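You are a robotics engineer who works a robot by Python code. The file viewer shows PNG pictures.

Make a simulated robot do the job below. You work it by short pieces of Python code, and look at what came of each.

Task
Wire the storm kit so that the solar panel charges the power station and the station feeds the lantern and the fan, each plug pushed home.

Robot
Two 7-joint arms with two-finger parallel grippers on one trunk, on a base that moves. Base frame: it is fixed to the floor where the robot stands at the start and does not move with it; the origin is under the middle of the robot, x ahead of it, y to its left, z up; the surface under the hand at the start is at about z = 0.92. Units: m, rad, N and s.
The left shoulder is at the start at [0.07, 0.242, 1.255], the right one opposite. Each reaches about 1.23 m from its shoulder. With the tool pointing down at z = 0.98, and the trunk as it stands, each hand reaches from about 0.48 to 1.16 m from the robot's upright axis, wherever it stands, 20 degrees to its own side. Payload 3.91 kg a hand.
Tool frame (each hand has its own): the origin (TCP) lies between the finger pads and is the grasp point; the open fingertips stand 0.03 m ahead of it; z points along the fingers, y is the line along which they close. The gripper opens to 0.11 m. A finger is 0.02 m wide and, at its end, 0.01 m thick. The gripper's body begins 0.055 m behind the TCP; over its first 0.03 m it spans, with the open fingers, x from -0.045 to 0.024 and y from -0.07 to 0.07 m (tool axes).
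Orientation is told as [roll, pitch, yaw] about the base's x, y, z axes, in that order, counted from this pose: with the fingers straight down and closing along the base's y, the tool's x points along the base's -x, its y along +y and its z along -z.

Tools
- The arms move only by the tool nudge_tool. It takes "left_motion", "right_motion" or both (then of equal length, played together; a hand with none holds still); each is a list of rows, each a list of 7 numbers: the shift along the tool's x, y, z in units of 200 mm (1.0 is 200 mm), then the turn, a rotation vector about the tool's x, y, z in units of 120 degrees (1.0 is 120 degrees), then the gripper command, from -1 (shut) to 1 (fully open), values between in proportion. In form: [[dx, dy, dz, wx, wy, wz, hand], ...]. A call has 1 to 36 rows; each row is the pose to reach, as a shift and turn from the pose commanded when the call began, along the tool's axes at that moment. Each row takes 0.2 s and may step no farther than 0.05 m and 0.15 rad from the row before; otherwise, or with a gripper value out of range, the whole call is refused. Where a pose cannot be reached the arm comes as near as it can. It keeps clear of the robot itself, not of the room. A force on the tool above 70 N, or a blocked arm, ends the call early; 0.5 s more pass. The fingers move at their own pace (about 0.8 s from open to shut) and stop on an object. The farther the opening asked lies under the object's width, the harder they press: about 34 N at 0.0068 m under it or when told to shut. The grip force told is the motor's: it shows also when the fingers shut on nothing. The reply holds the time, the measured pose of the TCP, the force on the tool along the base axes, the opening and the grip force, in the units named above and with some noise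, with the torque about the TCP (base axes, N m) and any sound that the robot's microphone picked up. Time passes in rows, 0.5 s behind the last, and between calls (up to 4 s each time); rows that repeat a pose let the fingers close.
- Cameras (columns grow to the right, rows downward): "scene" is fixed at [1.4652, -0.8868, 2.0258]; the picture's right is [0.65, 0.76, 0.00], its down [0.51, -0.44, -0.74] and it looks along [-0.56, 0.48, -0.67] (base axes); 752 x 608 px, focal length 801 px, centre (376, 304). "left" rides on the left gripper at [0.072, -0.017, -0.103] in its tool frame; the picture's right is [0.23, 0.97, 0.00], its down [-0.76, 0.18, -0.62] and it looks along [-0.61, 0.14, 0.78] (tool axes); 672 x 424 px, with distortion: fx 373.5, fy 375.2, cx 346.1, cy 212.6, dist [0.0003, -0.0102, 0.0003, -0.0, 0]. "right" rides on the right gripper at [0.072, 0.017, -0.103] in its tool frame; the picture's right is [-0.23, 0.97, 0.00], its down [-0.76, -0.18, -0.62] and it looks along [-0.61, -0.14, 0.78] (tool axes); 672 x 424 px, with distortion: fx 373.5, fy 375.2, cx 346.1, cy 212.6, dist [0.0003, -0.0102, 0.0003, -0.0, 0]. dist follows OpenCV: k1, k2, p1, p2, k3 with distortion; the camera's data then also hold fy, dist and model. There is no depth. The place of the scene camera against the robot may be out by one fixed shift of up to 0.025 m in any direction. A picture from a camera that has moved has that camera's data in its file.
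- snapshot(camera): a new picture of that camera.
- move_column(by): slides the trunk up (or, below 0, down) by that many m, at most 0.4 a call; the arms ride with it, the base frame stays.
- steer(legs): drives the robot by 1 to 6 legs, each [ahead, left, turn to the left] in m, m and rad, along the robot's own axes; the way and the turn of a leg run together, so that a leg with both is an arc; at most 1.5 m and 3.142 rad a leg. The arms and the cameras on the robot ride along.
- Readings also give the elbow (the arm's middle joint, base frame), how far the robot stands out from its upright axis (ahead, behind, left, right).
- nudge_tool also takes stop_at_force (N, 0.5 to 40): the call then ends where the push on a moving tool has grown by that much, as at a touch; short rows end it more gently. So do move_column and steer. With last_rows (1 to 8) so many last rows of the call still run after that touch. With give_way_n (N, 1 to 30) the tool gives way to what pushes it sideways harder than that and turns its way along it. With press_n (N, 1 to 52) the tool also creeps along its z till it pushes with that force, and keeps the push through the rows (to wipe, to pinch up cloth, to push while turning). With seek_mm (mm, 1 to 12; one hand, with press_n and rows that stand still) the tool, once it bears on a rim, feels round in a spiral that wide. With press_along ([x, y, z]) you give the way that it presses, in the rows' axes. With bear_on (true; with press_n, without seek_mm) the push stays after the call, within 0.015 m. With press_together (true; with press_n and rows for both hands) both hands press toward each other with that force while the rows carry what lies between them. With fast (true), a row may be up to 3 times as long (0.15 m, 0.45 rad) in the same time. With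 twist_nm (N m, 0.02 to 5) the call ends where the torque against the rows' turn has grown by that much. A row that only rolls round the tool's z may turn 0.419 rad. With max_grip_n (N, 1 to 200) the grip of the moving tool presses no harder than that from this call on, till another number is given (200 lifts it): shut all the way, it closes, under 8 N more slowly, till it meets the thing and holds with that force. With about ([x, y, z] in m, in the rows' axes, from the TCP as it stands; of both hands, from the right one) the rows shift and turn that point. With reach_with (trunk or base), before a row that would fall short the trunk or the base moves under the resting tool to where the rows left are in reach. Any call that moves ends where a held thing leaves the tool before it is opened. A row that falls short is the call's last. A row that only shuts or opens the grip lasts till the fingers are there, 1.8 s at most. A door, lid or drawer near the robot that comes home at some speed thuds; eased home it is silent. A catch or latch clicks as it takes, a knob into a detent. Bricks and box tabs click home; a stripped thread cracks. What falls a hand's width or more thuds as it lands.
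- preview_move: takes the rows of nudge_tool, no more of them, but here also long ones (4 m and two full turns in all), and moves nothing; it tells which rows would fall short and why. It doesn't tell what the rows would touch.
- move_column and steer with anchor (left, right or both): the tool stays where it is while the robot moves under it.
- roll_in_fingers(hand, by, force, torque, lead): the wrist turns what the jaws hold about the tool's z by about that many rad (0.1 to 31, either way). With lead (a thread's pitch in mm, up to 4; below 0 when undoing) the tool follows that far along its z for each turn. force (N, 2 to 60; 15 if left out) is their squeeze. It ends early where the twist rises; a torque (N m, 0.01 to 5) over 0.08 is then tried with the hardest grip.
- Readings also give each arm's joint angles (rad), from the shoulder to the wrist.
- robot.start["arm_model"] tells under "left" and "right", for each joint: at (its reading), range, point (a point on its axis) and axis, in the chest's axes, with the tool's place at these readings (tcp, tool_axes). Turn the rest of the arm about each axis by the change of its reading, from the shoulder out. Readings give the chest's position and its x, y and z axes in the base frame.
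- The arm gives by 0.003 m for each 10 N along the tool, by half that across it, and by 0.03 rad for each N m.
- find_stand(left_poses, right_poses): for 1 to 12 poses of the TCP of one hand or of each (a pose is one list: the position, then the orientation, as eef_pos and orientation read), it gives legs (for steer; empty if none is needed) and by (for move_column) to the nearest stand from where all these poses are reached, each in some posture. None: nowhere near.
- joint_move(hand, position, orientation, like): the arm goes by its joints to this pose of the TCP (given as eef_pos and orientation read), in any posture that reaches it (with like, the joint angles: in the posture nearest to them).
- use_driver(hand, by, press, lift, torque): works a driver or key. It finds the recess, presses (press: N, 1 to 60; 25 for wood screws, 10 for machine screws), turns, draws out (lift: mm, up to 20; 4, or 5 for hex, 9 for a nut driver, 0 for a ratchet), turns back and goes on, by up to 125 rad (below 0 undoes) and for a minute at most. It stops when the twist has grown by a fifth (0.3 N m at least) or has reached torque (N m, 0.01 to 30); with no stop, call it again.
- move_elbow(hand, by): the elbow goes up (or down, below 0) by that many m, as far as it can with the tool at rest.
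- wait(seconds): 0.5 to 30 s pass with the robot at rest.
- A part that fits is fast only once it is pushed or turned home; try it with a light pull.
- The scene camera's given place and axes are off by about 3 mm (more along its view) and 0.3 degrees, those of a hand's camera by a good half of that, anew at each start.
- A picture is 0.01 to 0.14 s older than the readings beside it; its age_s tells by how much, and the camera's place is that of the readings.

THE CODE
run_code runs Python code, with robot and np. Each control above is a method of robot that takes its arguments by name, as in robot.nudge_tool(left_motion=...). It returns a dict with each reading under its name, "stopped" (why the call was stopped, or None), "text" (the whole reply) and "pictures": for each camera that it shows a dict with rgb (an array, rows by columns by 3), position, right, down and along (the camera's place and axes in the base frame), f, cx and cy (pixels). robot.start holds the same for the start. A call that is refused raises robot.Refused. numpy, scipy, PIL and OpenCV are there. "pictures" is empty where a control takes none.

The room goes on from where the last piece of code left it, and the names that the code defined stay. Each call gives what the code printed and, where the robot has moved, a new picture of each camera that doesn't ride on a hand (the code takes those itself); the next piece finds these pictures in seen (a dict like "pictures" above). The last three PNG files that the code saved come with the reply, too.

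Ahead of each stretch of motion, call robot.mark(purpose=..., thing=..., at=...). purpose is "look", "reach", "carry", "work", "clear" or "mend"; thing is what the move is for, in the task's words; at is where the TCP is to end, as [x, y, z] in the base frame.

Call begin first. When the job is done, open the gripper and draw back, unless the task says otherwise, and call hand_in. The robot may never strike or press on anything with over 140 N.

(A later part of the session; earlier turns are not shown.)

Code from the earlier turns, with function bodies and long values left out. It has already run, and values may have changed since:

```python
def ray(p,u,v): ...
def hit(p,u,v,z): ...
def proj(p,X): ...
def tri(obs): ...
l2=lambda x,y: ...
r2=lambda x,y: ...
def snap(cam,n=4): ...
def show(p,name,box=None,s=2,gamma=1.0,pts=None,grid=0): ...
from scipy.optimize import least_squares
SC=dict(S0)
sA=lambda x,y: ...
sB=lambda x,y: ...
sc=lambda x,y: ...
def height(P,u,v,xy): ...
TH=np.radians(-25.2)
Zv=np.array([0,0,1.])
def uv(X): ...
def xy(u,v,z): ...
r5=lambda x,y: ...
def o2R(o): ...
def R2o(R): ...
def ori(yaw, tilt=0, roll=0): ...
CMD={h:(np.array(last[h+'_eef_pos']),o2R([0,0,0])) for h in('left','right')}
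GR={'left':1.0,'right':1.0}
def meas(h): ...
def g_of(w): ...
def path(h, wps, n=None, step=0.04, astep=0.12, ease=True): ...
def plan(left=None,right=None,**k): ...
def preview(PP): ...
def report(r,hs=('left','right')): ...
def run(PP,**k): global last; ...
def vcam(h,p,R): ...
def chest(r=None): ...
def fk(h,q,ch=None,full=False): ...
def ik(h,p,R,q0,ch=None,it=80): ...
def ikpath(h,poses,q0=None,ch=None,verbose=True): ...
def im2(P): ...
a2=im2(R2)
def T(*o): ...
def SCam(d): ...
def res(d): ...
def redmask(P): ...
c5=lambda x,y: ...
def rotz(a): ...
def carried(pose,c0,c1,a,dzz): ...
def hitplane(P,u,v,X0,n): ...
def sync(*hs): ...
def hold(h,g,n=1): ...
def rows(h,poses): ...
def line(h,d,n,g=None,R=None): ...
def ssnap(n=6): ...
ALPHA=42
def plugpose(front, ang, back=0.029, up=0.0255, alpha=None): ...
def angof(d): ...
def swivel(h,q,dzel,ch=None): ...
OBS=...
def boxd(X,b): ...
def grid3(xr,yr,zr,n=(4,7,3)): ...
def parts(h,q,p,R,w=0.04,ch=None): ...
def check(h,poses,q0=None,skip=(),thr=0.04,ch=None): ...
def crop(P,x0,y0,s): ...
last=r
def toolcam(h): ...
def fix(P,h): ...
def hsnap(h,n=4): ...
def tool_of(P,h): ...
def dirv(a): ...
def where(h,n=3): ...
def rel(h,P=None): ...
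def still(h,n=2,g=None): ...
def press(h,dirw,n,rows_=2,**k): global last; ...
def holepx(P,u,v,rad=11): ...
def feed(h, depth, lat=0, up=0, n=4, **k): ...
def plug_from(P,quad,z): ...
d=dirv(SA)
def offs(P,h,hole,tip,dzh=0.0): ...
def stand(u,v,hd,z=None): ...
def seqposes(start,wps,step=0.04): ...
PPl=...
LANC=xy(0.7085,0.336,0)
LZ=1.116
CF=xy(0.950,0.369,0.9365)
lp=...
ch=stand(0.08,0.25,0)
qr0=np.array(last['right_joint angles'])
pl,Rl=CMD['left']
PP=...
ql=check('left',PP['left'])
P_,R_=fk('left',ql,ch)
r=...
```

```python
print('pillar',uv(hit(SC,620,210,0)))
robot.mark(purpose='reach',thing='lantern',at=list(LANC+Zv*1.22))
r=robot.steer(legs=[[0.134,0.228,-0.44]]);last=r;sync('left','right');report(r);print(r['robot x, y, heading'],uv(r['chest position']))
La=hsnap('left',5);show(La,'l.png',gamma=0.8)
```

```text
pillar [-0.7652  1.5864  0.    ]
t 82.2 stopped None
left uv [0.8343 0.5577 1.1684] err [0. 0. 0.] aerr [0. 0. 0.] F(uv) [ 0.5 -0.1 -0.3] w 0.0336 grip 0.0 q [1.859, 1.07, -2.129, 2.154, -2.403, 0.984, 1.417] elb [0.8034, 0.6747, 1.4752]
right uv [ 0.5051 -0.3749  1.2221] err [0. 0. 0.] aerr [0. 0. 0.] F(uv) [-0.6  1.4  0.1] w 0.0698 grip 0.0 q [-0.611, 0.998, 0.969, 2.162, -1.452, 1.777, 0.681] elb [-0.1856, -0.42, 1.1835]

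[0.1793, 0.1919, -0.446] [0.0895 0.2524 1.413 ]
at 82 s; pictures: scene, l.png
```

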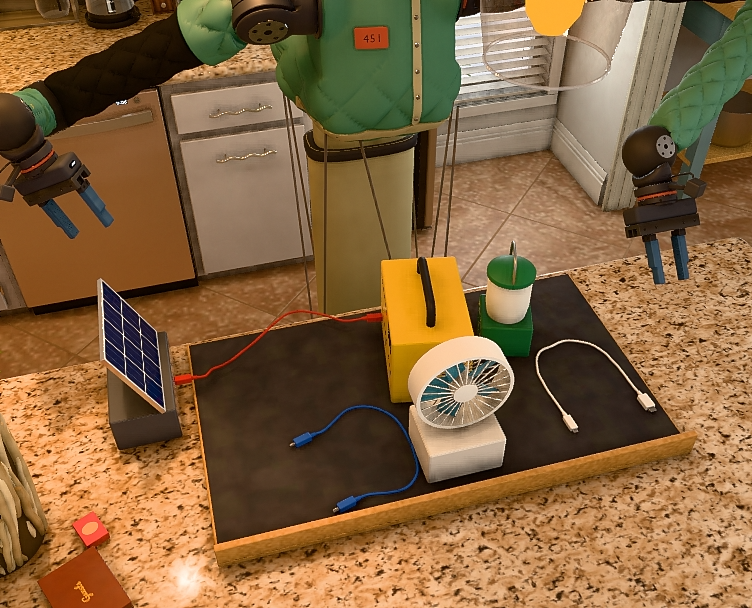

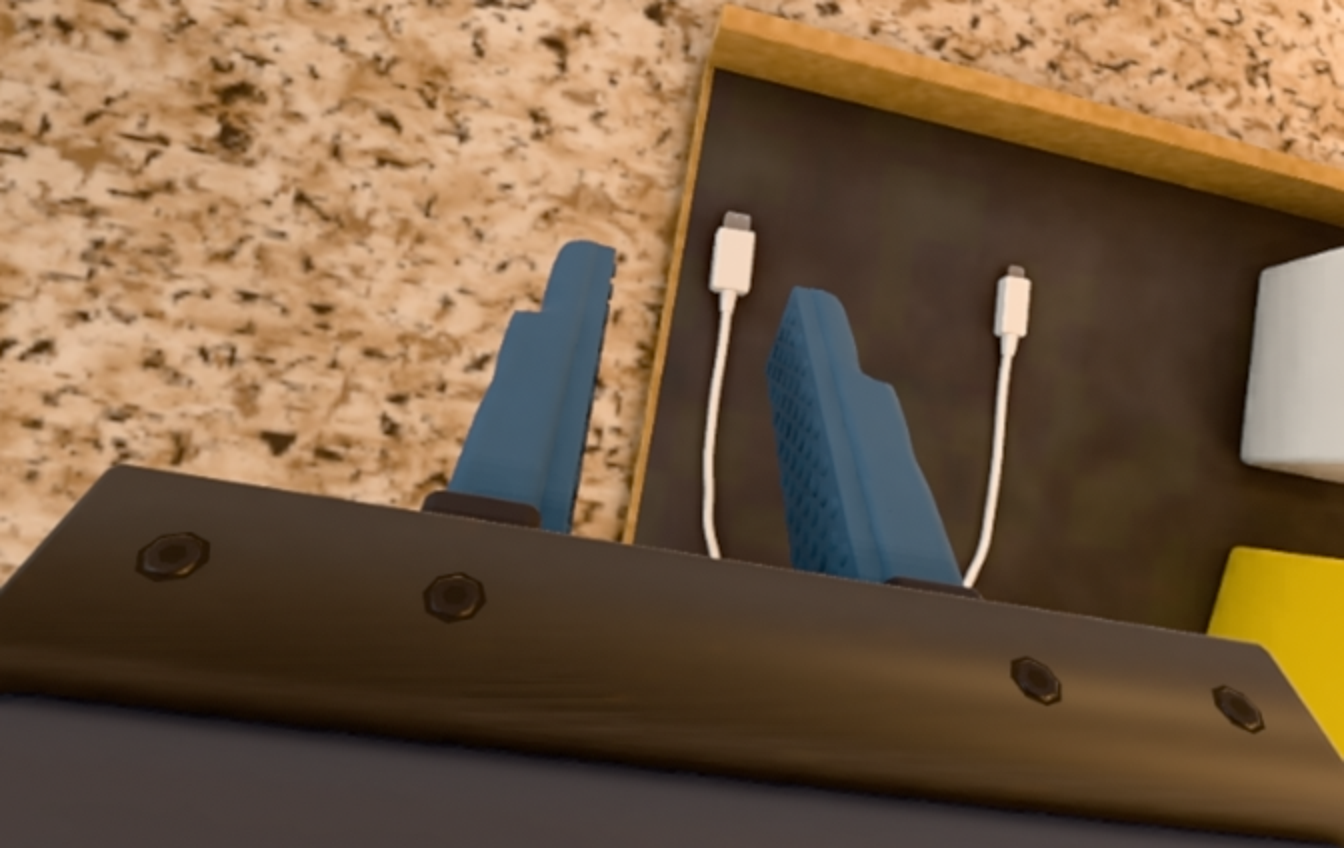

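```python
LW=La
show(LW,'l2.png',(335,95,545,190),7,0.9,grid=10)
qt,e=ik('right',LANC+Zv*1.245,ori(-109.6),[1.5,0.35,-1.5,1.9,-1.55,1.55,0.3]);print(qt,e)
check('right',[fk('right',np.array(last['right_joint angles'])*(1-t)+qt*t)+(0.3,) for t in np.linspace(0,1,15)],thr=0.06)
r=robot.joint_move(hand='right',position=[float(x) for x in LANC+Zv*1.245],orientation=[float(x) for x in R2o(ori(-109.6))],like=[float(x) for x in qt]);last=r;sync('right');report(r)
Ra=hsnap('right',4);show(Ra,'r.png',gamma=0.8,pts=proj(Ra,[LANC+Zv*1.103+dirv(a)*0.042 for a in range(0,360,30)]))
```

```text
[ 1.5567  0.3934 -1.5163  1.9484 -1.5627  1.6178  0.3198] 2.5037833878732817e-06
right q [ 1.21  0.31 -1.14  1.95 -1.79  1.98  0.28] ikerr 0.0002 elbow [ 0.6439 -0.1228  1.2452] {('fing', 'plate'): (0.005, 3), ('body', 'plate'): (0.018, 3), ('fore', 'plate'): (0.005, 10), ('upper', 'plate'): (0.0, 10), ('fing', 'handle'): (0.055, 9), ('fing', 'lhandle'): (0.055, 13)}
t 91.5 stopped None
left uv [0.8345 0.5591 1.1678] err [ 0.7  1.2 -0.6] aerr [ 0.002 -0.001  0.006] F(uv) [ 0.4  0.1 -0.3] w 0.0336 grip 0.2 q [1.854, 1.072, -2.129, 2.164, -2.421, 0.991, 1.429] elb [0.8004, 0.6732, 1.4803]
right uv [0.708  0.3374 1.2449] err [0. 0. 0.] aerr [0. 0. 0.] F(uv) [ 0.6  0.2 -0.5] w 0.0698 grip 0.2 q [1.538, 0.394, -1.492, 1.981, -1.581, 1.635, 0.354] elb [0.5298, -0.432, 1.4046]
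at 91 s; pictures: scene, l2.png, r.png
```

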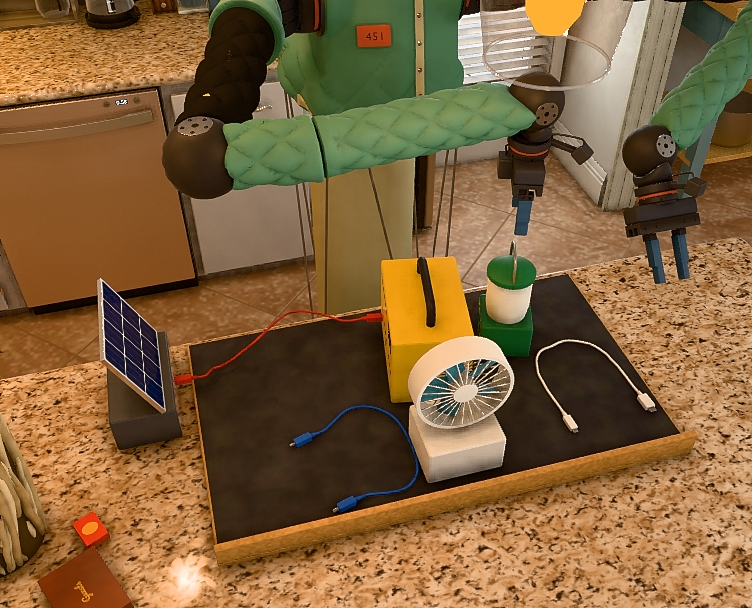

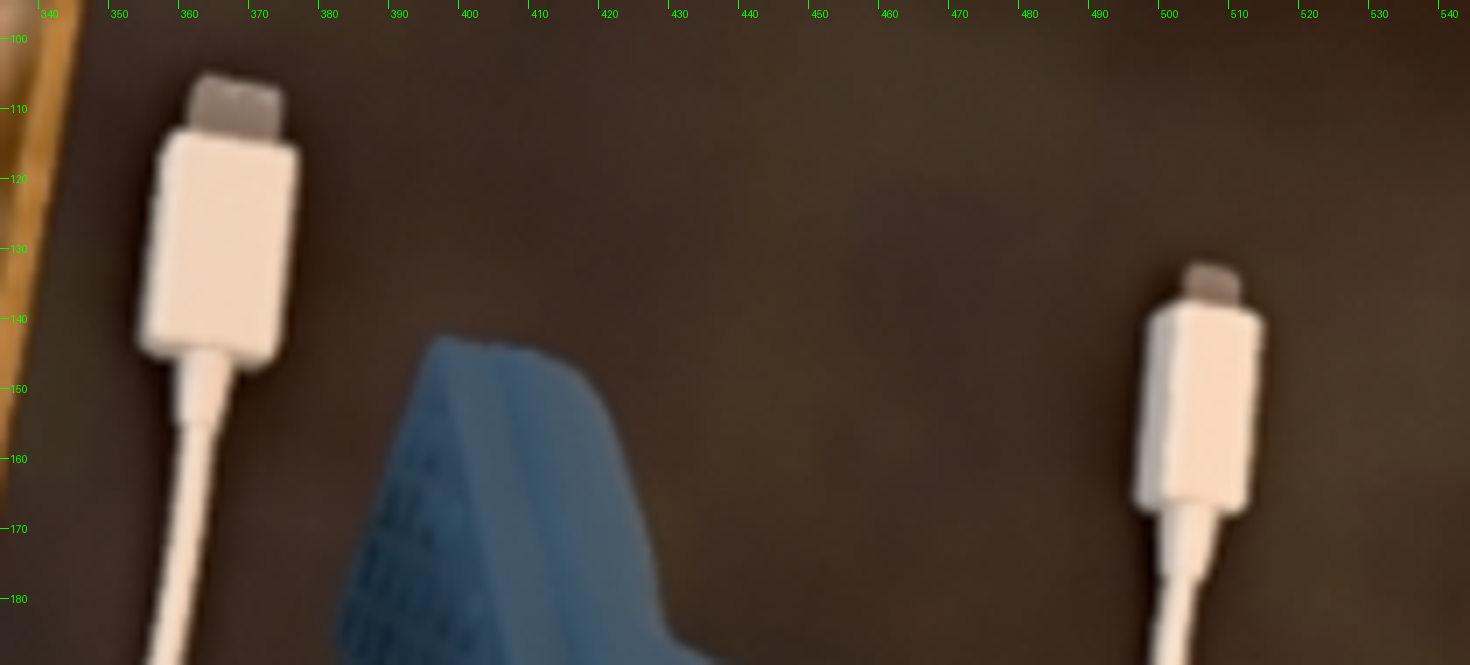

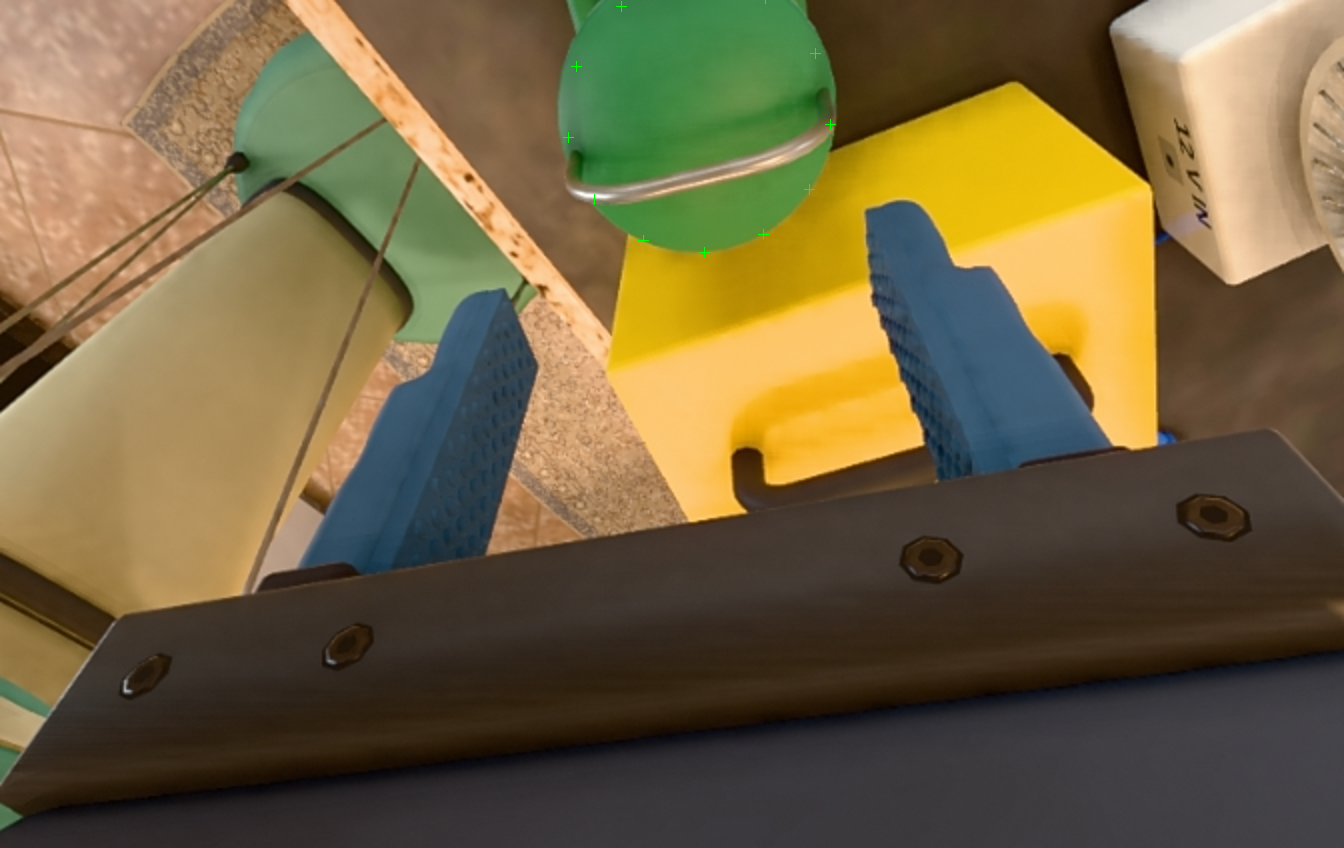

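```python
Sx=ssnap(4);print('panel diff',np.abs(Sx['rgb'][275:450,90:200]-seen['scene']['rgb'][275:450,90:200]).mean())
ra=im2(Ra)
X=np.array([uv(hit(*ra(*q),1.103)) for q in((558,105),(567,45),(590,2),(808,12),(830,60),(836,105),(812,192),(765,238),(700,253),(640,241),(597,207))])
f=least_squares(lambda c:np.linalg.norm(X[:,:2]-c[:2],axis=1)-c[2],[0.708,0.336,0.042]);print(f.x,np.abs(f.fun).max())
print('handle feet',uv(hit(*ra(575,158),1.108)),uv(hit(*ra(825,95),1.108)))
print('handle top',uv(hitplane(*ra(700,180),xy(f.x[0],f.x[1],0),dirv(70.4))))
print('fan socket',T(ra(1170,160),a2(1049,165)),'fan corners',T(ra(1187,62),a2(1035,22)),uv(hit(*ra(1112,25),0.931)),uv(hit(*ra(1235,285),1.001)))
kw=crop(LW,335,95,7)
frA,angA,csA=plug_from(LW,[kw(*q)[1:] for q in((176,127),(300,146),(150,342),(278,360))],0.9415)
frC,angC,csC=plug_from(LW,[kw(*q)[1:] for q in((1178,298),(1264,313),(1163,498),(1248,511))],0.9405)
print('A tip',uv(hit(*kw(240,80),0.938)),'C tip',uv(hit(*kw(1215,265),0.937)),'heights',0.9405-height(*kw(1137,500),hit(*kw(1163,498),0.9405)))
```

```text
panel diff 0.6767835497835498
[0.7094 0.3386 0.0449] 0.0011226333875187372
handle feet [0.6712 0.3517 1.108 ] [0.7474 0.3253 1.108 ]
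handle top [0.7101 0.3383 1.1542]
fan socket (array([0.8802, 0.1614, 0.9711]), [0.0003, 0.0003]) fan corners (array([0.8817, 0.2235, 1.0068]), [0.0007, 0.0007]) [0.8837 0.223  0.931 ] [0.8843 0.0943 1.001 ]
front [0.9469 0.5211 0.9415] len 0.0305 w 0.0180 ang 2.9
front [0.9538 0.3711 0.9405] len 0.0299 w 0.0138 ang 3.3
A tip [0.9561 0.5216 0.938 ] C tip [0.961  0.3709 0.937 ] heights 0.006511432185496435
at 91 s; pictures: none, as the robot has not moved
```

```python
LANC=xy(0.709,0.3378,0);RL0=ori(-109.4);LZ=1.113
robot.mark(purpose='reach',thing='lantern',at=list(LANC+Zv*LZ))
PP=plan(right=[(LANC+Zv*1.215,RL0,1),(LANC+Zv*1.15,RL0,1),(LANC+Zv*LZ,RL0,1)],step=0.025)
PP['right']=[(p_,R_,1.0) for p_,R_,g in PP['right']]
r=run(PP)
Ra=hsnap('right',2);show(Ra,'r.png',gamma=0.8)
if not r['stopped'] and abs(r['right_force'][2])<3:
    r=run({'right':hold('right',-1)});print(r['right_ft_torque'])
    Rb=hsnap('right',2);show(Rb,'r2.png',gamma=0.8)
```

```text
t 93.6 stopped None
right uv [0.7105 0.3366 1.1119] err [ 0.8 -1.8 -1.1] aerr [-0.009  0.003  0.002] F(uv) [ 0.1  0.2 -0.1] w 0.1097 grip 0.0 q [1.405, 0.391, -1.607, 1.95, -1.761, 1.539, 0.325] elb [0.5224, -0.4293, 1.332]
right joints allow a turn about the tool's z of: [2.793, -3.316]
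t 94.6 stopped None
right uv [0.7089 0.3356 1.1135] err [-1.1 -2.   0.5] aerr [-0.012  0.006  0.003] F(uv) [-3.2 -1.   1.3] w 0.0871 grip 34.1 q [1.407, 0.389, -1.607, 1.95, -1.758, 1.543, 0.325] elb [0.523, -0.4265, 1.3319]
right joints allow a turn about the tool's z of: [2.793, -3.316]
[0.0, -0.02, 0.03]
at 95 s; pictures: scene, r.png, r2.png
```

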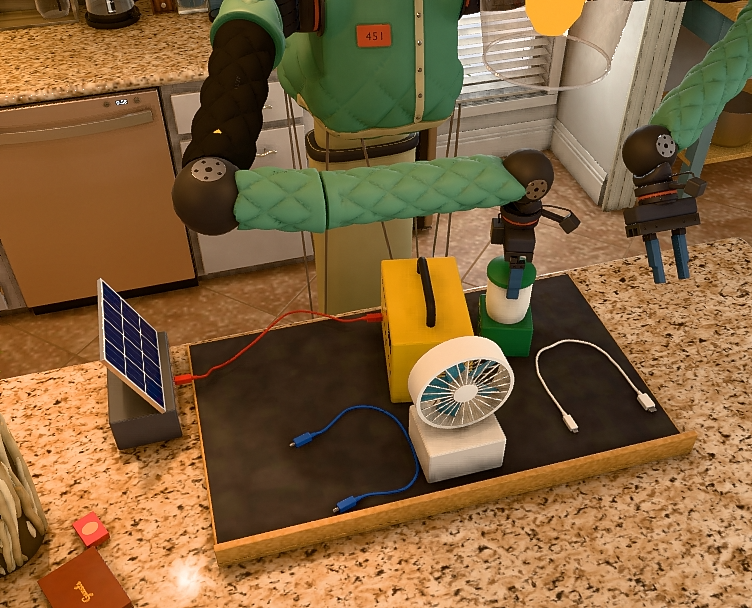

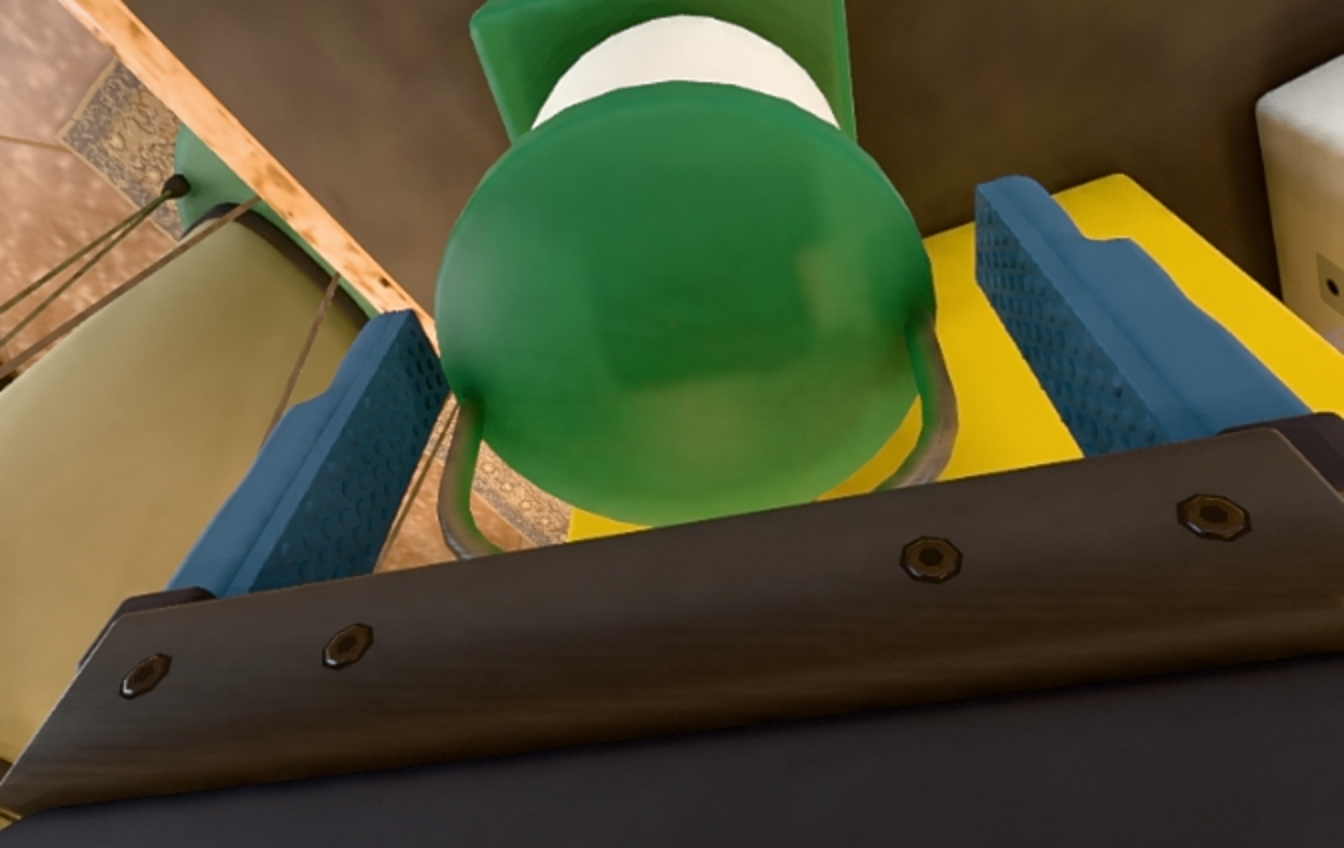

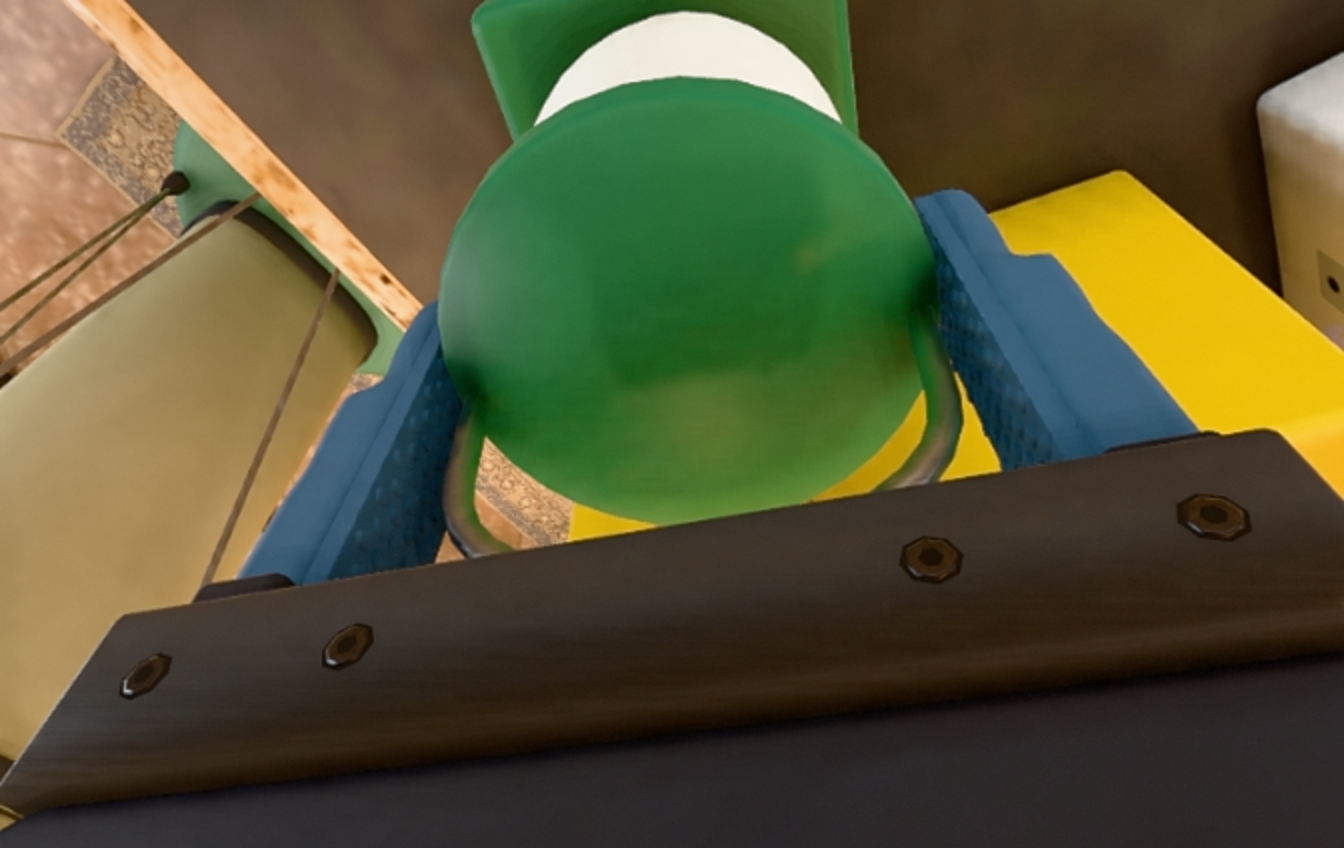

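```python
LP=xy(0.642,0.362,0);LN=33.0
robot.mark(purpose='carry',thing='lantern',at=list(LP+Zv*LZ))
r=run(plan(right=[(LANC+xy(-0.006,0.006,LZ+0.015),RL0,-1)],n=3));print(r['right_ft_torque'])
Rc=hsnap('right',2);dif=np.abs(Rc['rgb'][0:250,240:440]-Rb['rgb'][0:250,240:440]).mean();print('moved in grip',dif)
if not r['stopped'] and r['right_force'][2]<-3 and dif<8:
    PP=plan(right=[(xy(0.675,0.36,LZ+0.016),ori(-65),-1),(xy(0.648,0.363,LZ+0.016),ori(-10),-1),(LP+Zv*(LZ+0.008),ori(LN),-1)],astep=0.13)
    r=preview(PP)
    if 'short' not in r['text']: r=run(PP)
    Rc=hsnap('right',2)
show(Rc,'r.png',gamma=0.8)
```

```text
t 95.8 stopped None
right uv [0.7027 0.3422 1.127 ] err [-1.  -1.3 -1. ] aerr [-0.012  0.006  0.003] F(uv) [-0.2  0.  -9.5] w 0.0871 grip 33.8 q [1.419, 0.38, -1.595, 1.963, -1.74, 1.559, 0.346] elb [0.5258, -0.4248, 1.3412]
right joints allow a turn about the tool's z of: [2.793, -3.316]
[0.0, -0.01, -0.03]
moved in grip 2.2165266666666668
22 rows: every row is in reach
t 100.6 stopped None
right uv [0.6429 0.3593 1.1195] err [-0.3 -2.8 -1.5] aerr [-0.011  0.004  0.001] F(uv) [  0.    0.  -10.4] w 0.0871 grip 33.9 q [1.506, 0.339, -1.717, 2.059, -1.716, 1.459, -1.991] elb [0.5488, -0.4083, 1.3842]
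right joints allow a turn about the tool's z of: [5.061, -0.873]
at 101 s; pictures: scene, r.png
```

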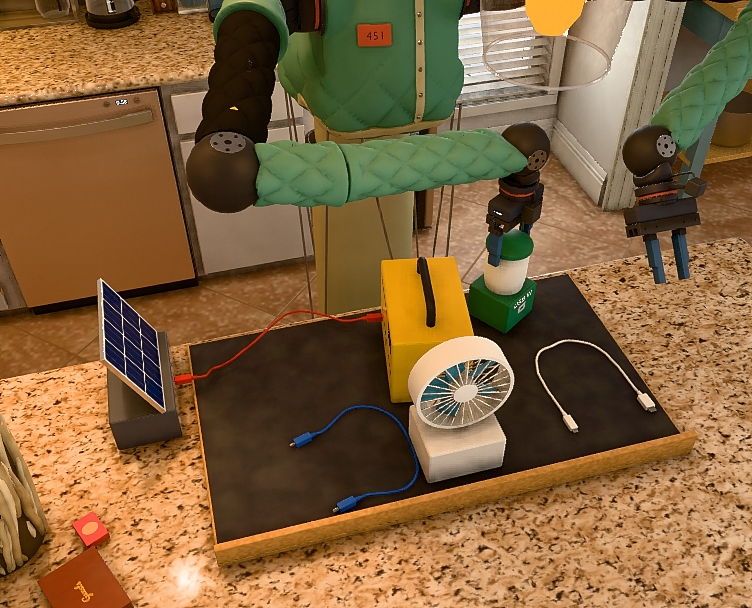

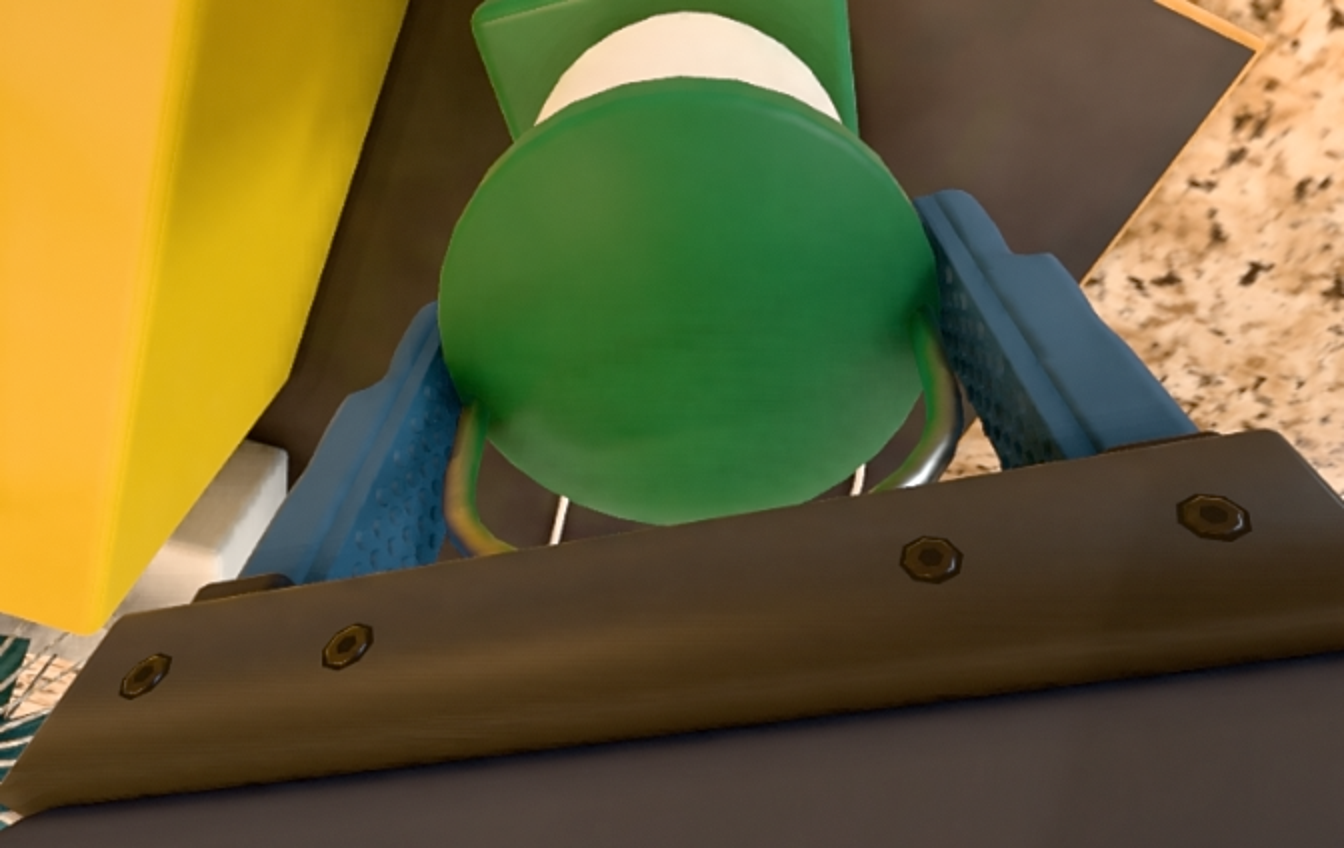

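```python
r=run({'right':line('right',Zv*-0.006,3)})
r=press('right',-Zv,19,rows_=4,bear_on=True)
frC[2]=0.9352
pC,RC=plugpose(frC,angC,back=0.030,up=0.0252)
OBS['lantern']=(0.642,0.36,33,0.047,0.047,0.93,1.11);OBS['lhandle']=(0.642,0.36,33,0.047,0.072,1.11,1.36)
sync('left')
PP=plan(left=[(xy(0.90,0.43,1.07),ori(183,-ALPHA),g_of(0.032)),(pC+xy(-0.006,0,0.03),RC,g_of(0.032))],step=0.035)
check('left',PP['left']+[(pC,RC)],thr=0.06);preview(PP)
```

```text
t 101.4 stopped None
right uv [0.643  0.3581 1.1158] err [-0.7 -4.   0.8] aerr [-0.008  0.001 -0.   ] F(uv) [-0.1 -0.4 -9. ] w 0.0871 grip 33.6 q [1.499, 0.339, -1.723, 2.056, -1.724, 1.456, -1.991] elb [0.5471, -0.4099, 1.378]
right joints allow a turn about the tool's z of: [5.061, -0.873]
t 102.5 stopped None
right uv [0.642  0.3581 1.1134] err [0. 0. 0.] aerr [-0.007  0.005  0.002] F(uv) [-2.6 -7.6 12.3] w 0.0871 grip 33.8 q [1.496, 0.339, -1.723, 2.051, -1.723, 1.454, -1.998] elb [0.547, -0.407, 1.3767]
right joints allow a turn about the tool's z of: [5.236, -0.873]
left q [ 1.49  0.55 -2.08  1.73 -2.62  1.02  1.78] ikerr 0.0001 elbow [0.6291 0.7566 1.3597] {('fore', 'lhandle'): (0.018, 9), ('wrist', 'lhandle'): (0.023, 9), ('fore', 'lantern'): (0.029, 9), ('wrist', 'lantern'): (0.034, 9)}
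10 rows: every row is in reach
at 103 s; pictures: scene
```

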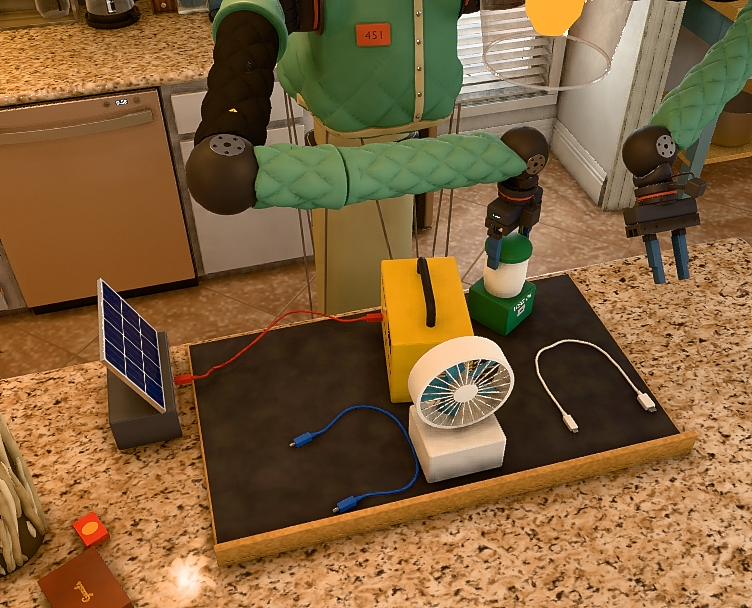

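```python
robot.mark(purpose='reach',thing='small white plug for the lantern',at=list(pC))
r=run(PP);print('right F',uv(r['right_force']),uv(r['right_eef_pos']))
La=hsnap('left',4);show(La,'l2.png',(270,60,420,230),7,0.9,pts=proj(La,list(csC)),grid=10)
Rd=hsnap('right',2);print('moved in grip',np.abs(Rd['rgb'][50:230,260:430]-Rc['rgb'][50:230,260:430]).mean());show(Rd,'r.png',gamma=0.8)
```

```text
t 105.5 stopped None
left uv [0.9171 0.3665 0.9903] err [-1.9 -2.3 -0.1] aerr [ 0.002 -0.004  0.006] F(uv) [-0.6  0.1 -0.1] w 0.0323 grip 0.0 q [1.531, 0.592, -2.07, 1.815, -2.601, 1.068, 1.773] elb [0.8872, 0.4298, 1.3837]
left joints allow a turn about the tool's z of: [5.061, -1.92]
right F [-2.3154 -5.1787  8.3   ] [0.642  0.3576 1.1123]
moved in grip 2.702587145969499
at 106 s; pictures: scene, l2.png, r.png
```

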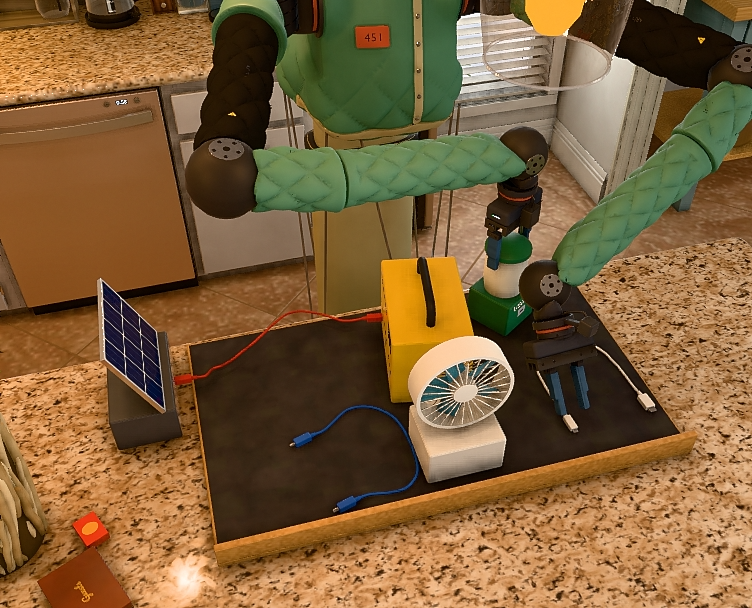

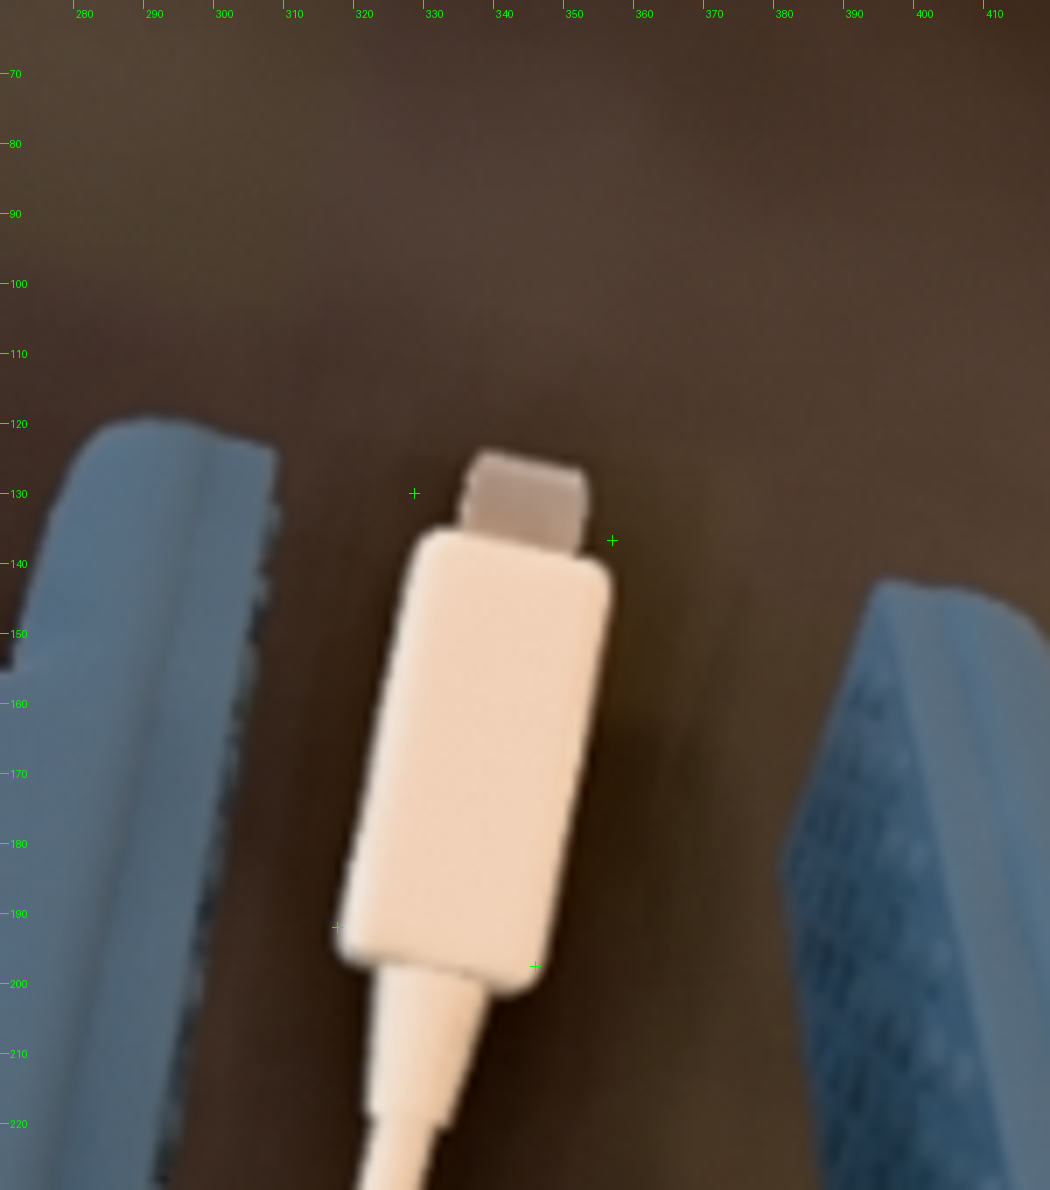

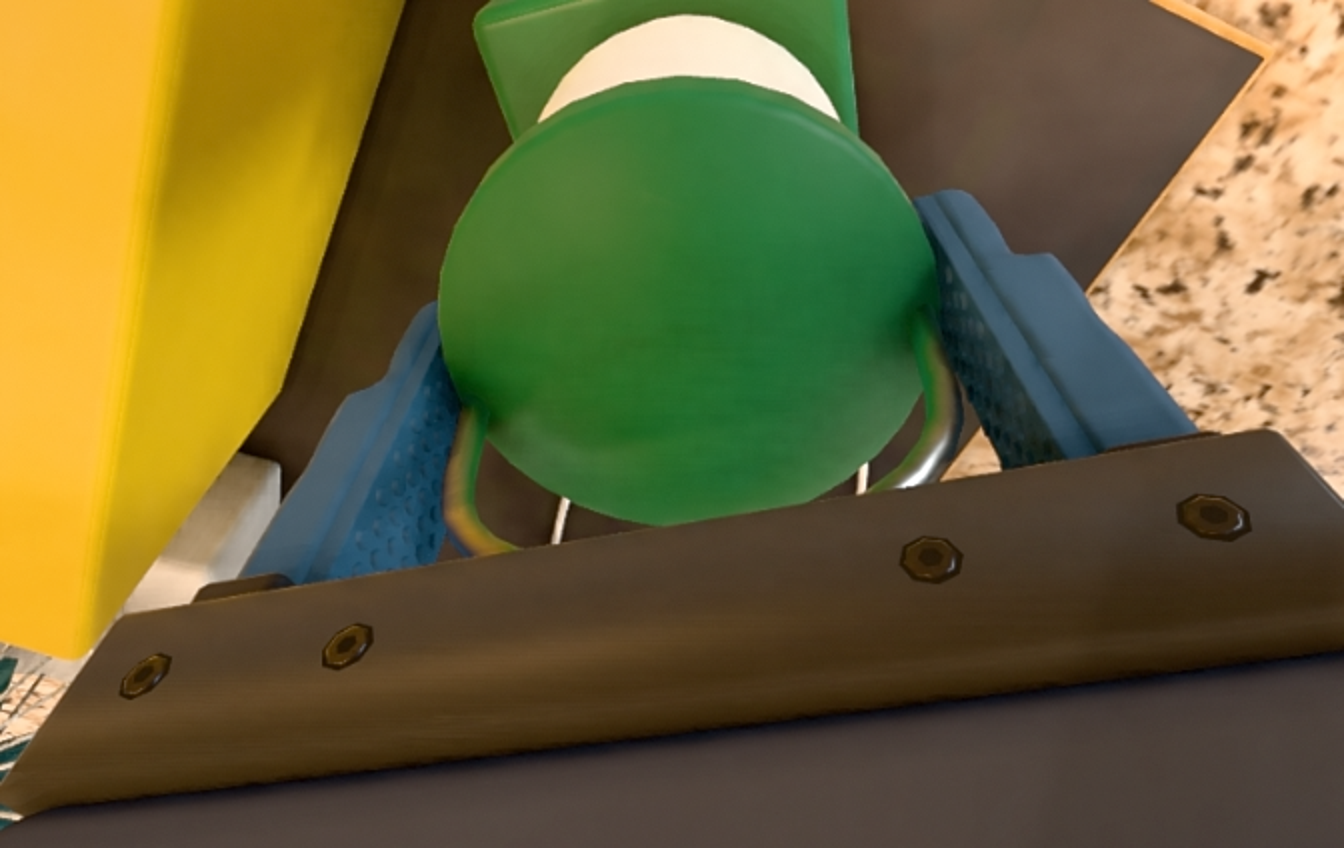

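```python
ka=crop(La,270,60,7)
print(T(ka(615,563),kw(1264,313)),T(ka(540,998),kw(1248,511)),T(ka(533,459),kw(1215,265)),T(ka(412,1120),kw(1182,580)))
fr,ang,cs=plug_from(La,[ka(*q)[1:] for q in((418,522),(617,563),(332,960),(540,1002))],0.941)
fr[2]=0.936
p,R=plugpose(fr,ang,back=0.0300,up=0.0238);p=p+R[:,1]*0.0012;print(uv(p))
pt,Rt=tool_of(La,'left');CMD['left']=(pt,Rt)
r=run(plan(left=[(p,R,g_of(0.026))],step=0.012),stop_at_force=3)
Lb=hsnap('left',3);pt,Rt=tool_of(Lb,'left');print(uv(pt));show(Lb,'l2.png',(290,70,420,230),7,0.9,grid=10)
```

```text
(array([0.9536, 0.3636, 0.9396]), [0.0008, 0.0008]) (array([0.9234, 0.3621, 0.9403]), [0.0011, 0.0011]) (array([0.9603, 0.3705, 0.9363]), [0.0009, 0.0009]) (array([0.9131, 0.368 , 0.9348]), [0.0006, 0.0006])
front [0.952  0.3705 0.941 ] len 0.0304 w 0.0141 ang 2.9
[0.9221 0.3677 0.9598]
t 107.4 stopped None
left uv [0.9226 0.3672 0.9614] err [ 0.1 -0.7  1.6] aerr [-0.     0.001  0.003] F(uv) [ 0.2  0.2 -0.7] w 0.0257 grip 0.0 q [1.487, 0.576, -2.072, 1.768, -2.632, 1.035, 1.778] elb [0.8848, 0.4221, 1.3656]
left joints allow a turn about the tool's z of: [5.236, -1.92]
[0.9216 0.3675 0.9619]
at 107 s; pictures: scene, l2.png
```

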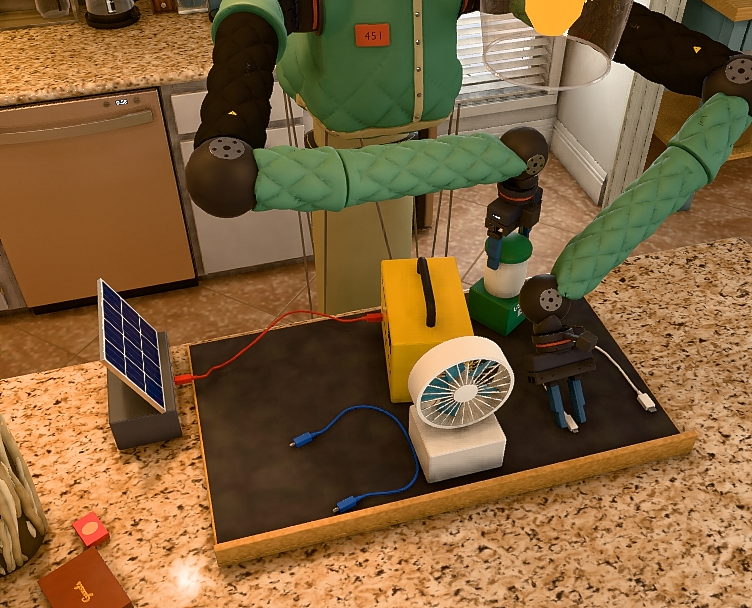

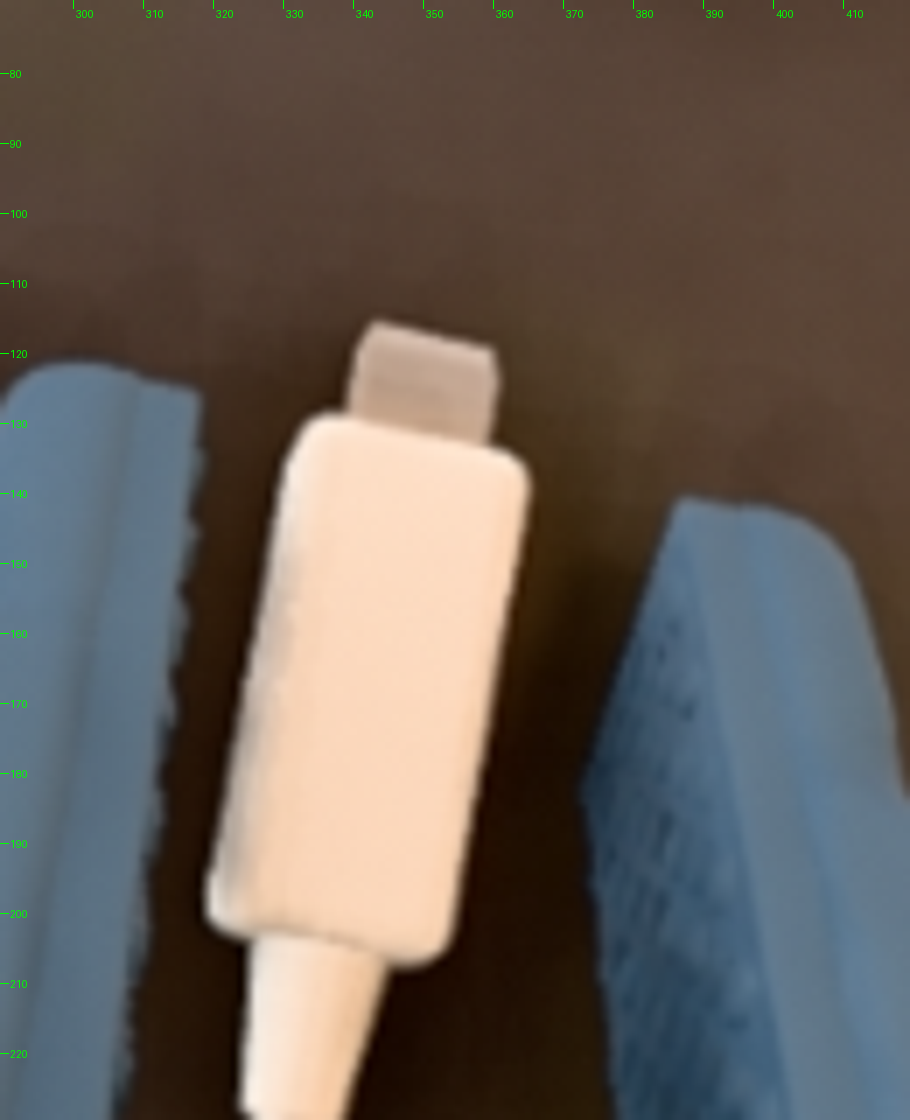

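```python
p0,R_=CMD['left'];pc=p0-Zv*0.0013-dirv(ang)*0.0006-R_[:,1]*0.0008
r=run({'left':[(pc,R_,g_of(0.022)),(pc,R_,-1)]})
Lb=hsnap('left',4);pt,Rt=tool_of(Lb,'left');print(uv(pt));show(Lb,'l2.png',(290,70,420,230),7,0.9,grid=10)
Sx=ssnap(6);show(Sx,'s.png',(460,265,550,345),12,0.9,grid=10)
```

```text
t 108.1 stopped None
left uv [0.9207 0.3688 0.9604] err [-0.6  0.6  1.9] aerr [-0.     0.001  0.003] F(uv) [-0.3  0.6  2.4] w 0.0122 grip 34.5 q [1.485, 0.579, -2.072, 1.77, -2.634, 1.035, 1.778] elb [0.8869, 0.4254, 1.3634]
left joints allow a turn about the tool's z of: [5.236, -1.92]
[0.9208 0.3688 0.9606]
at 108 s; pictures: scene, l2.png, s.png
```

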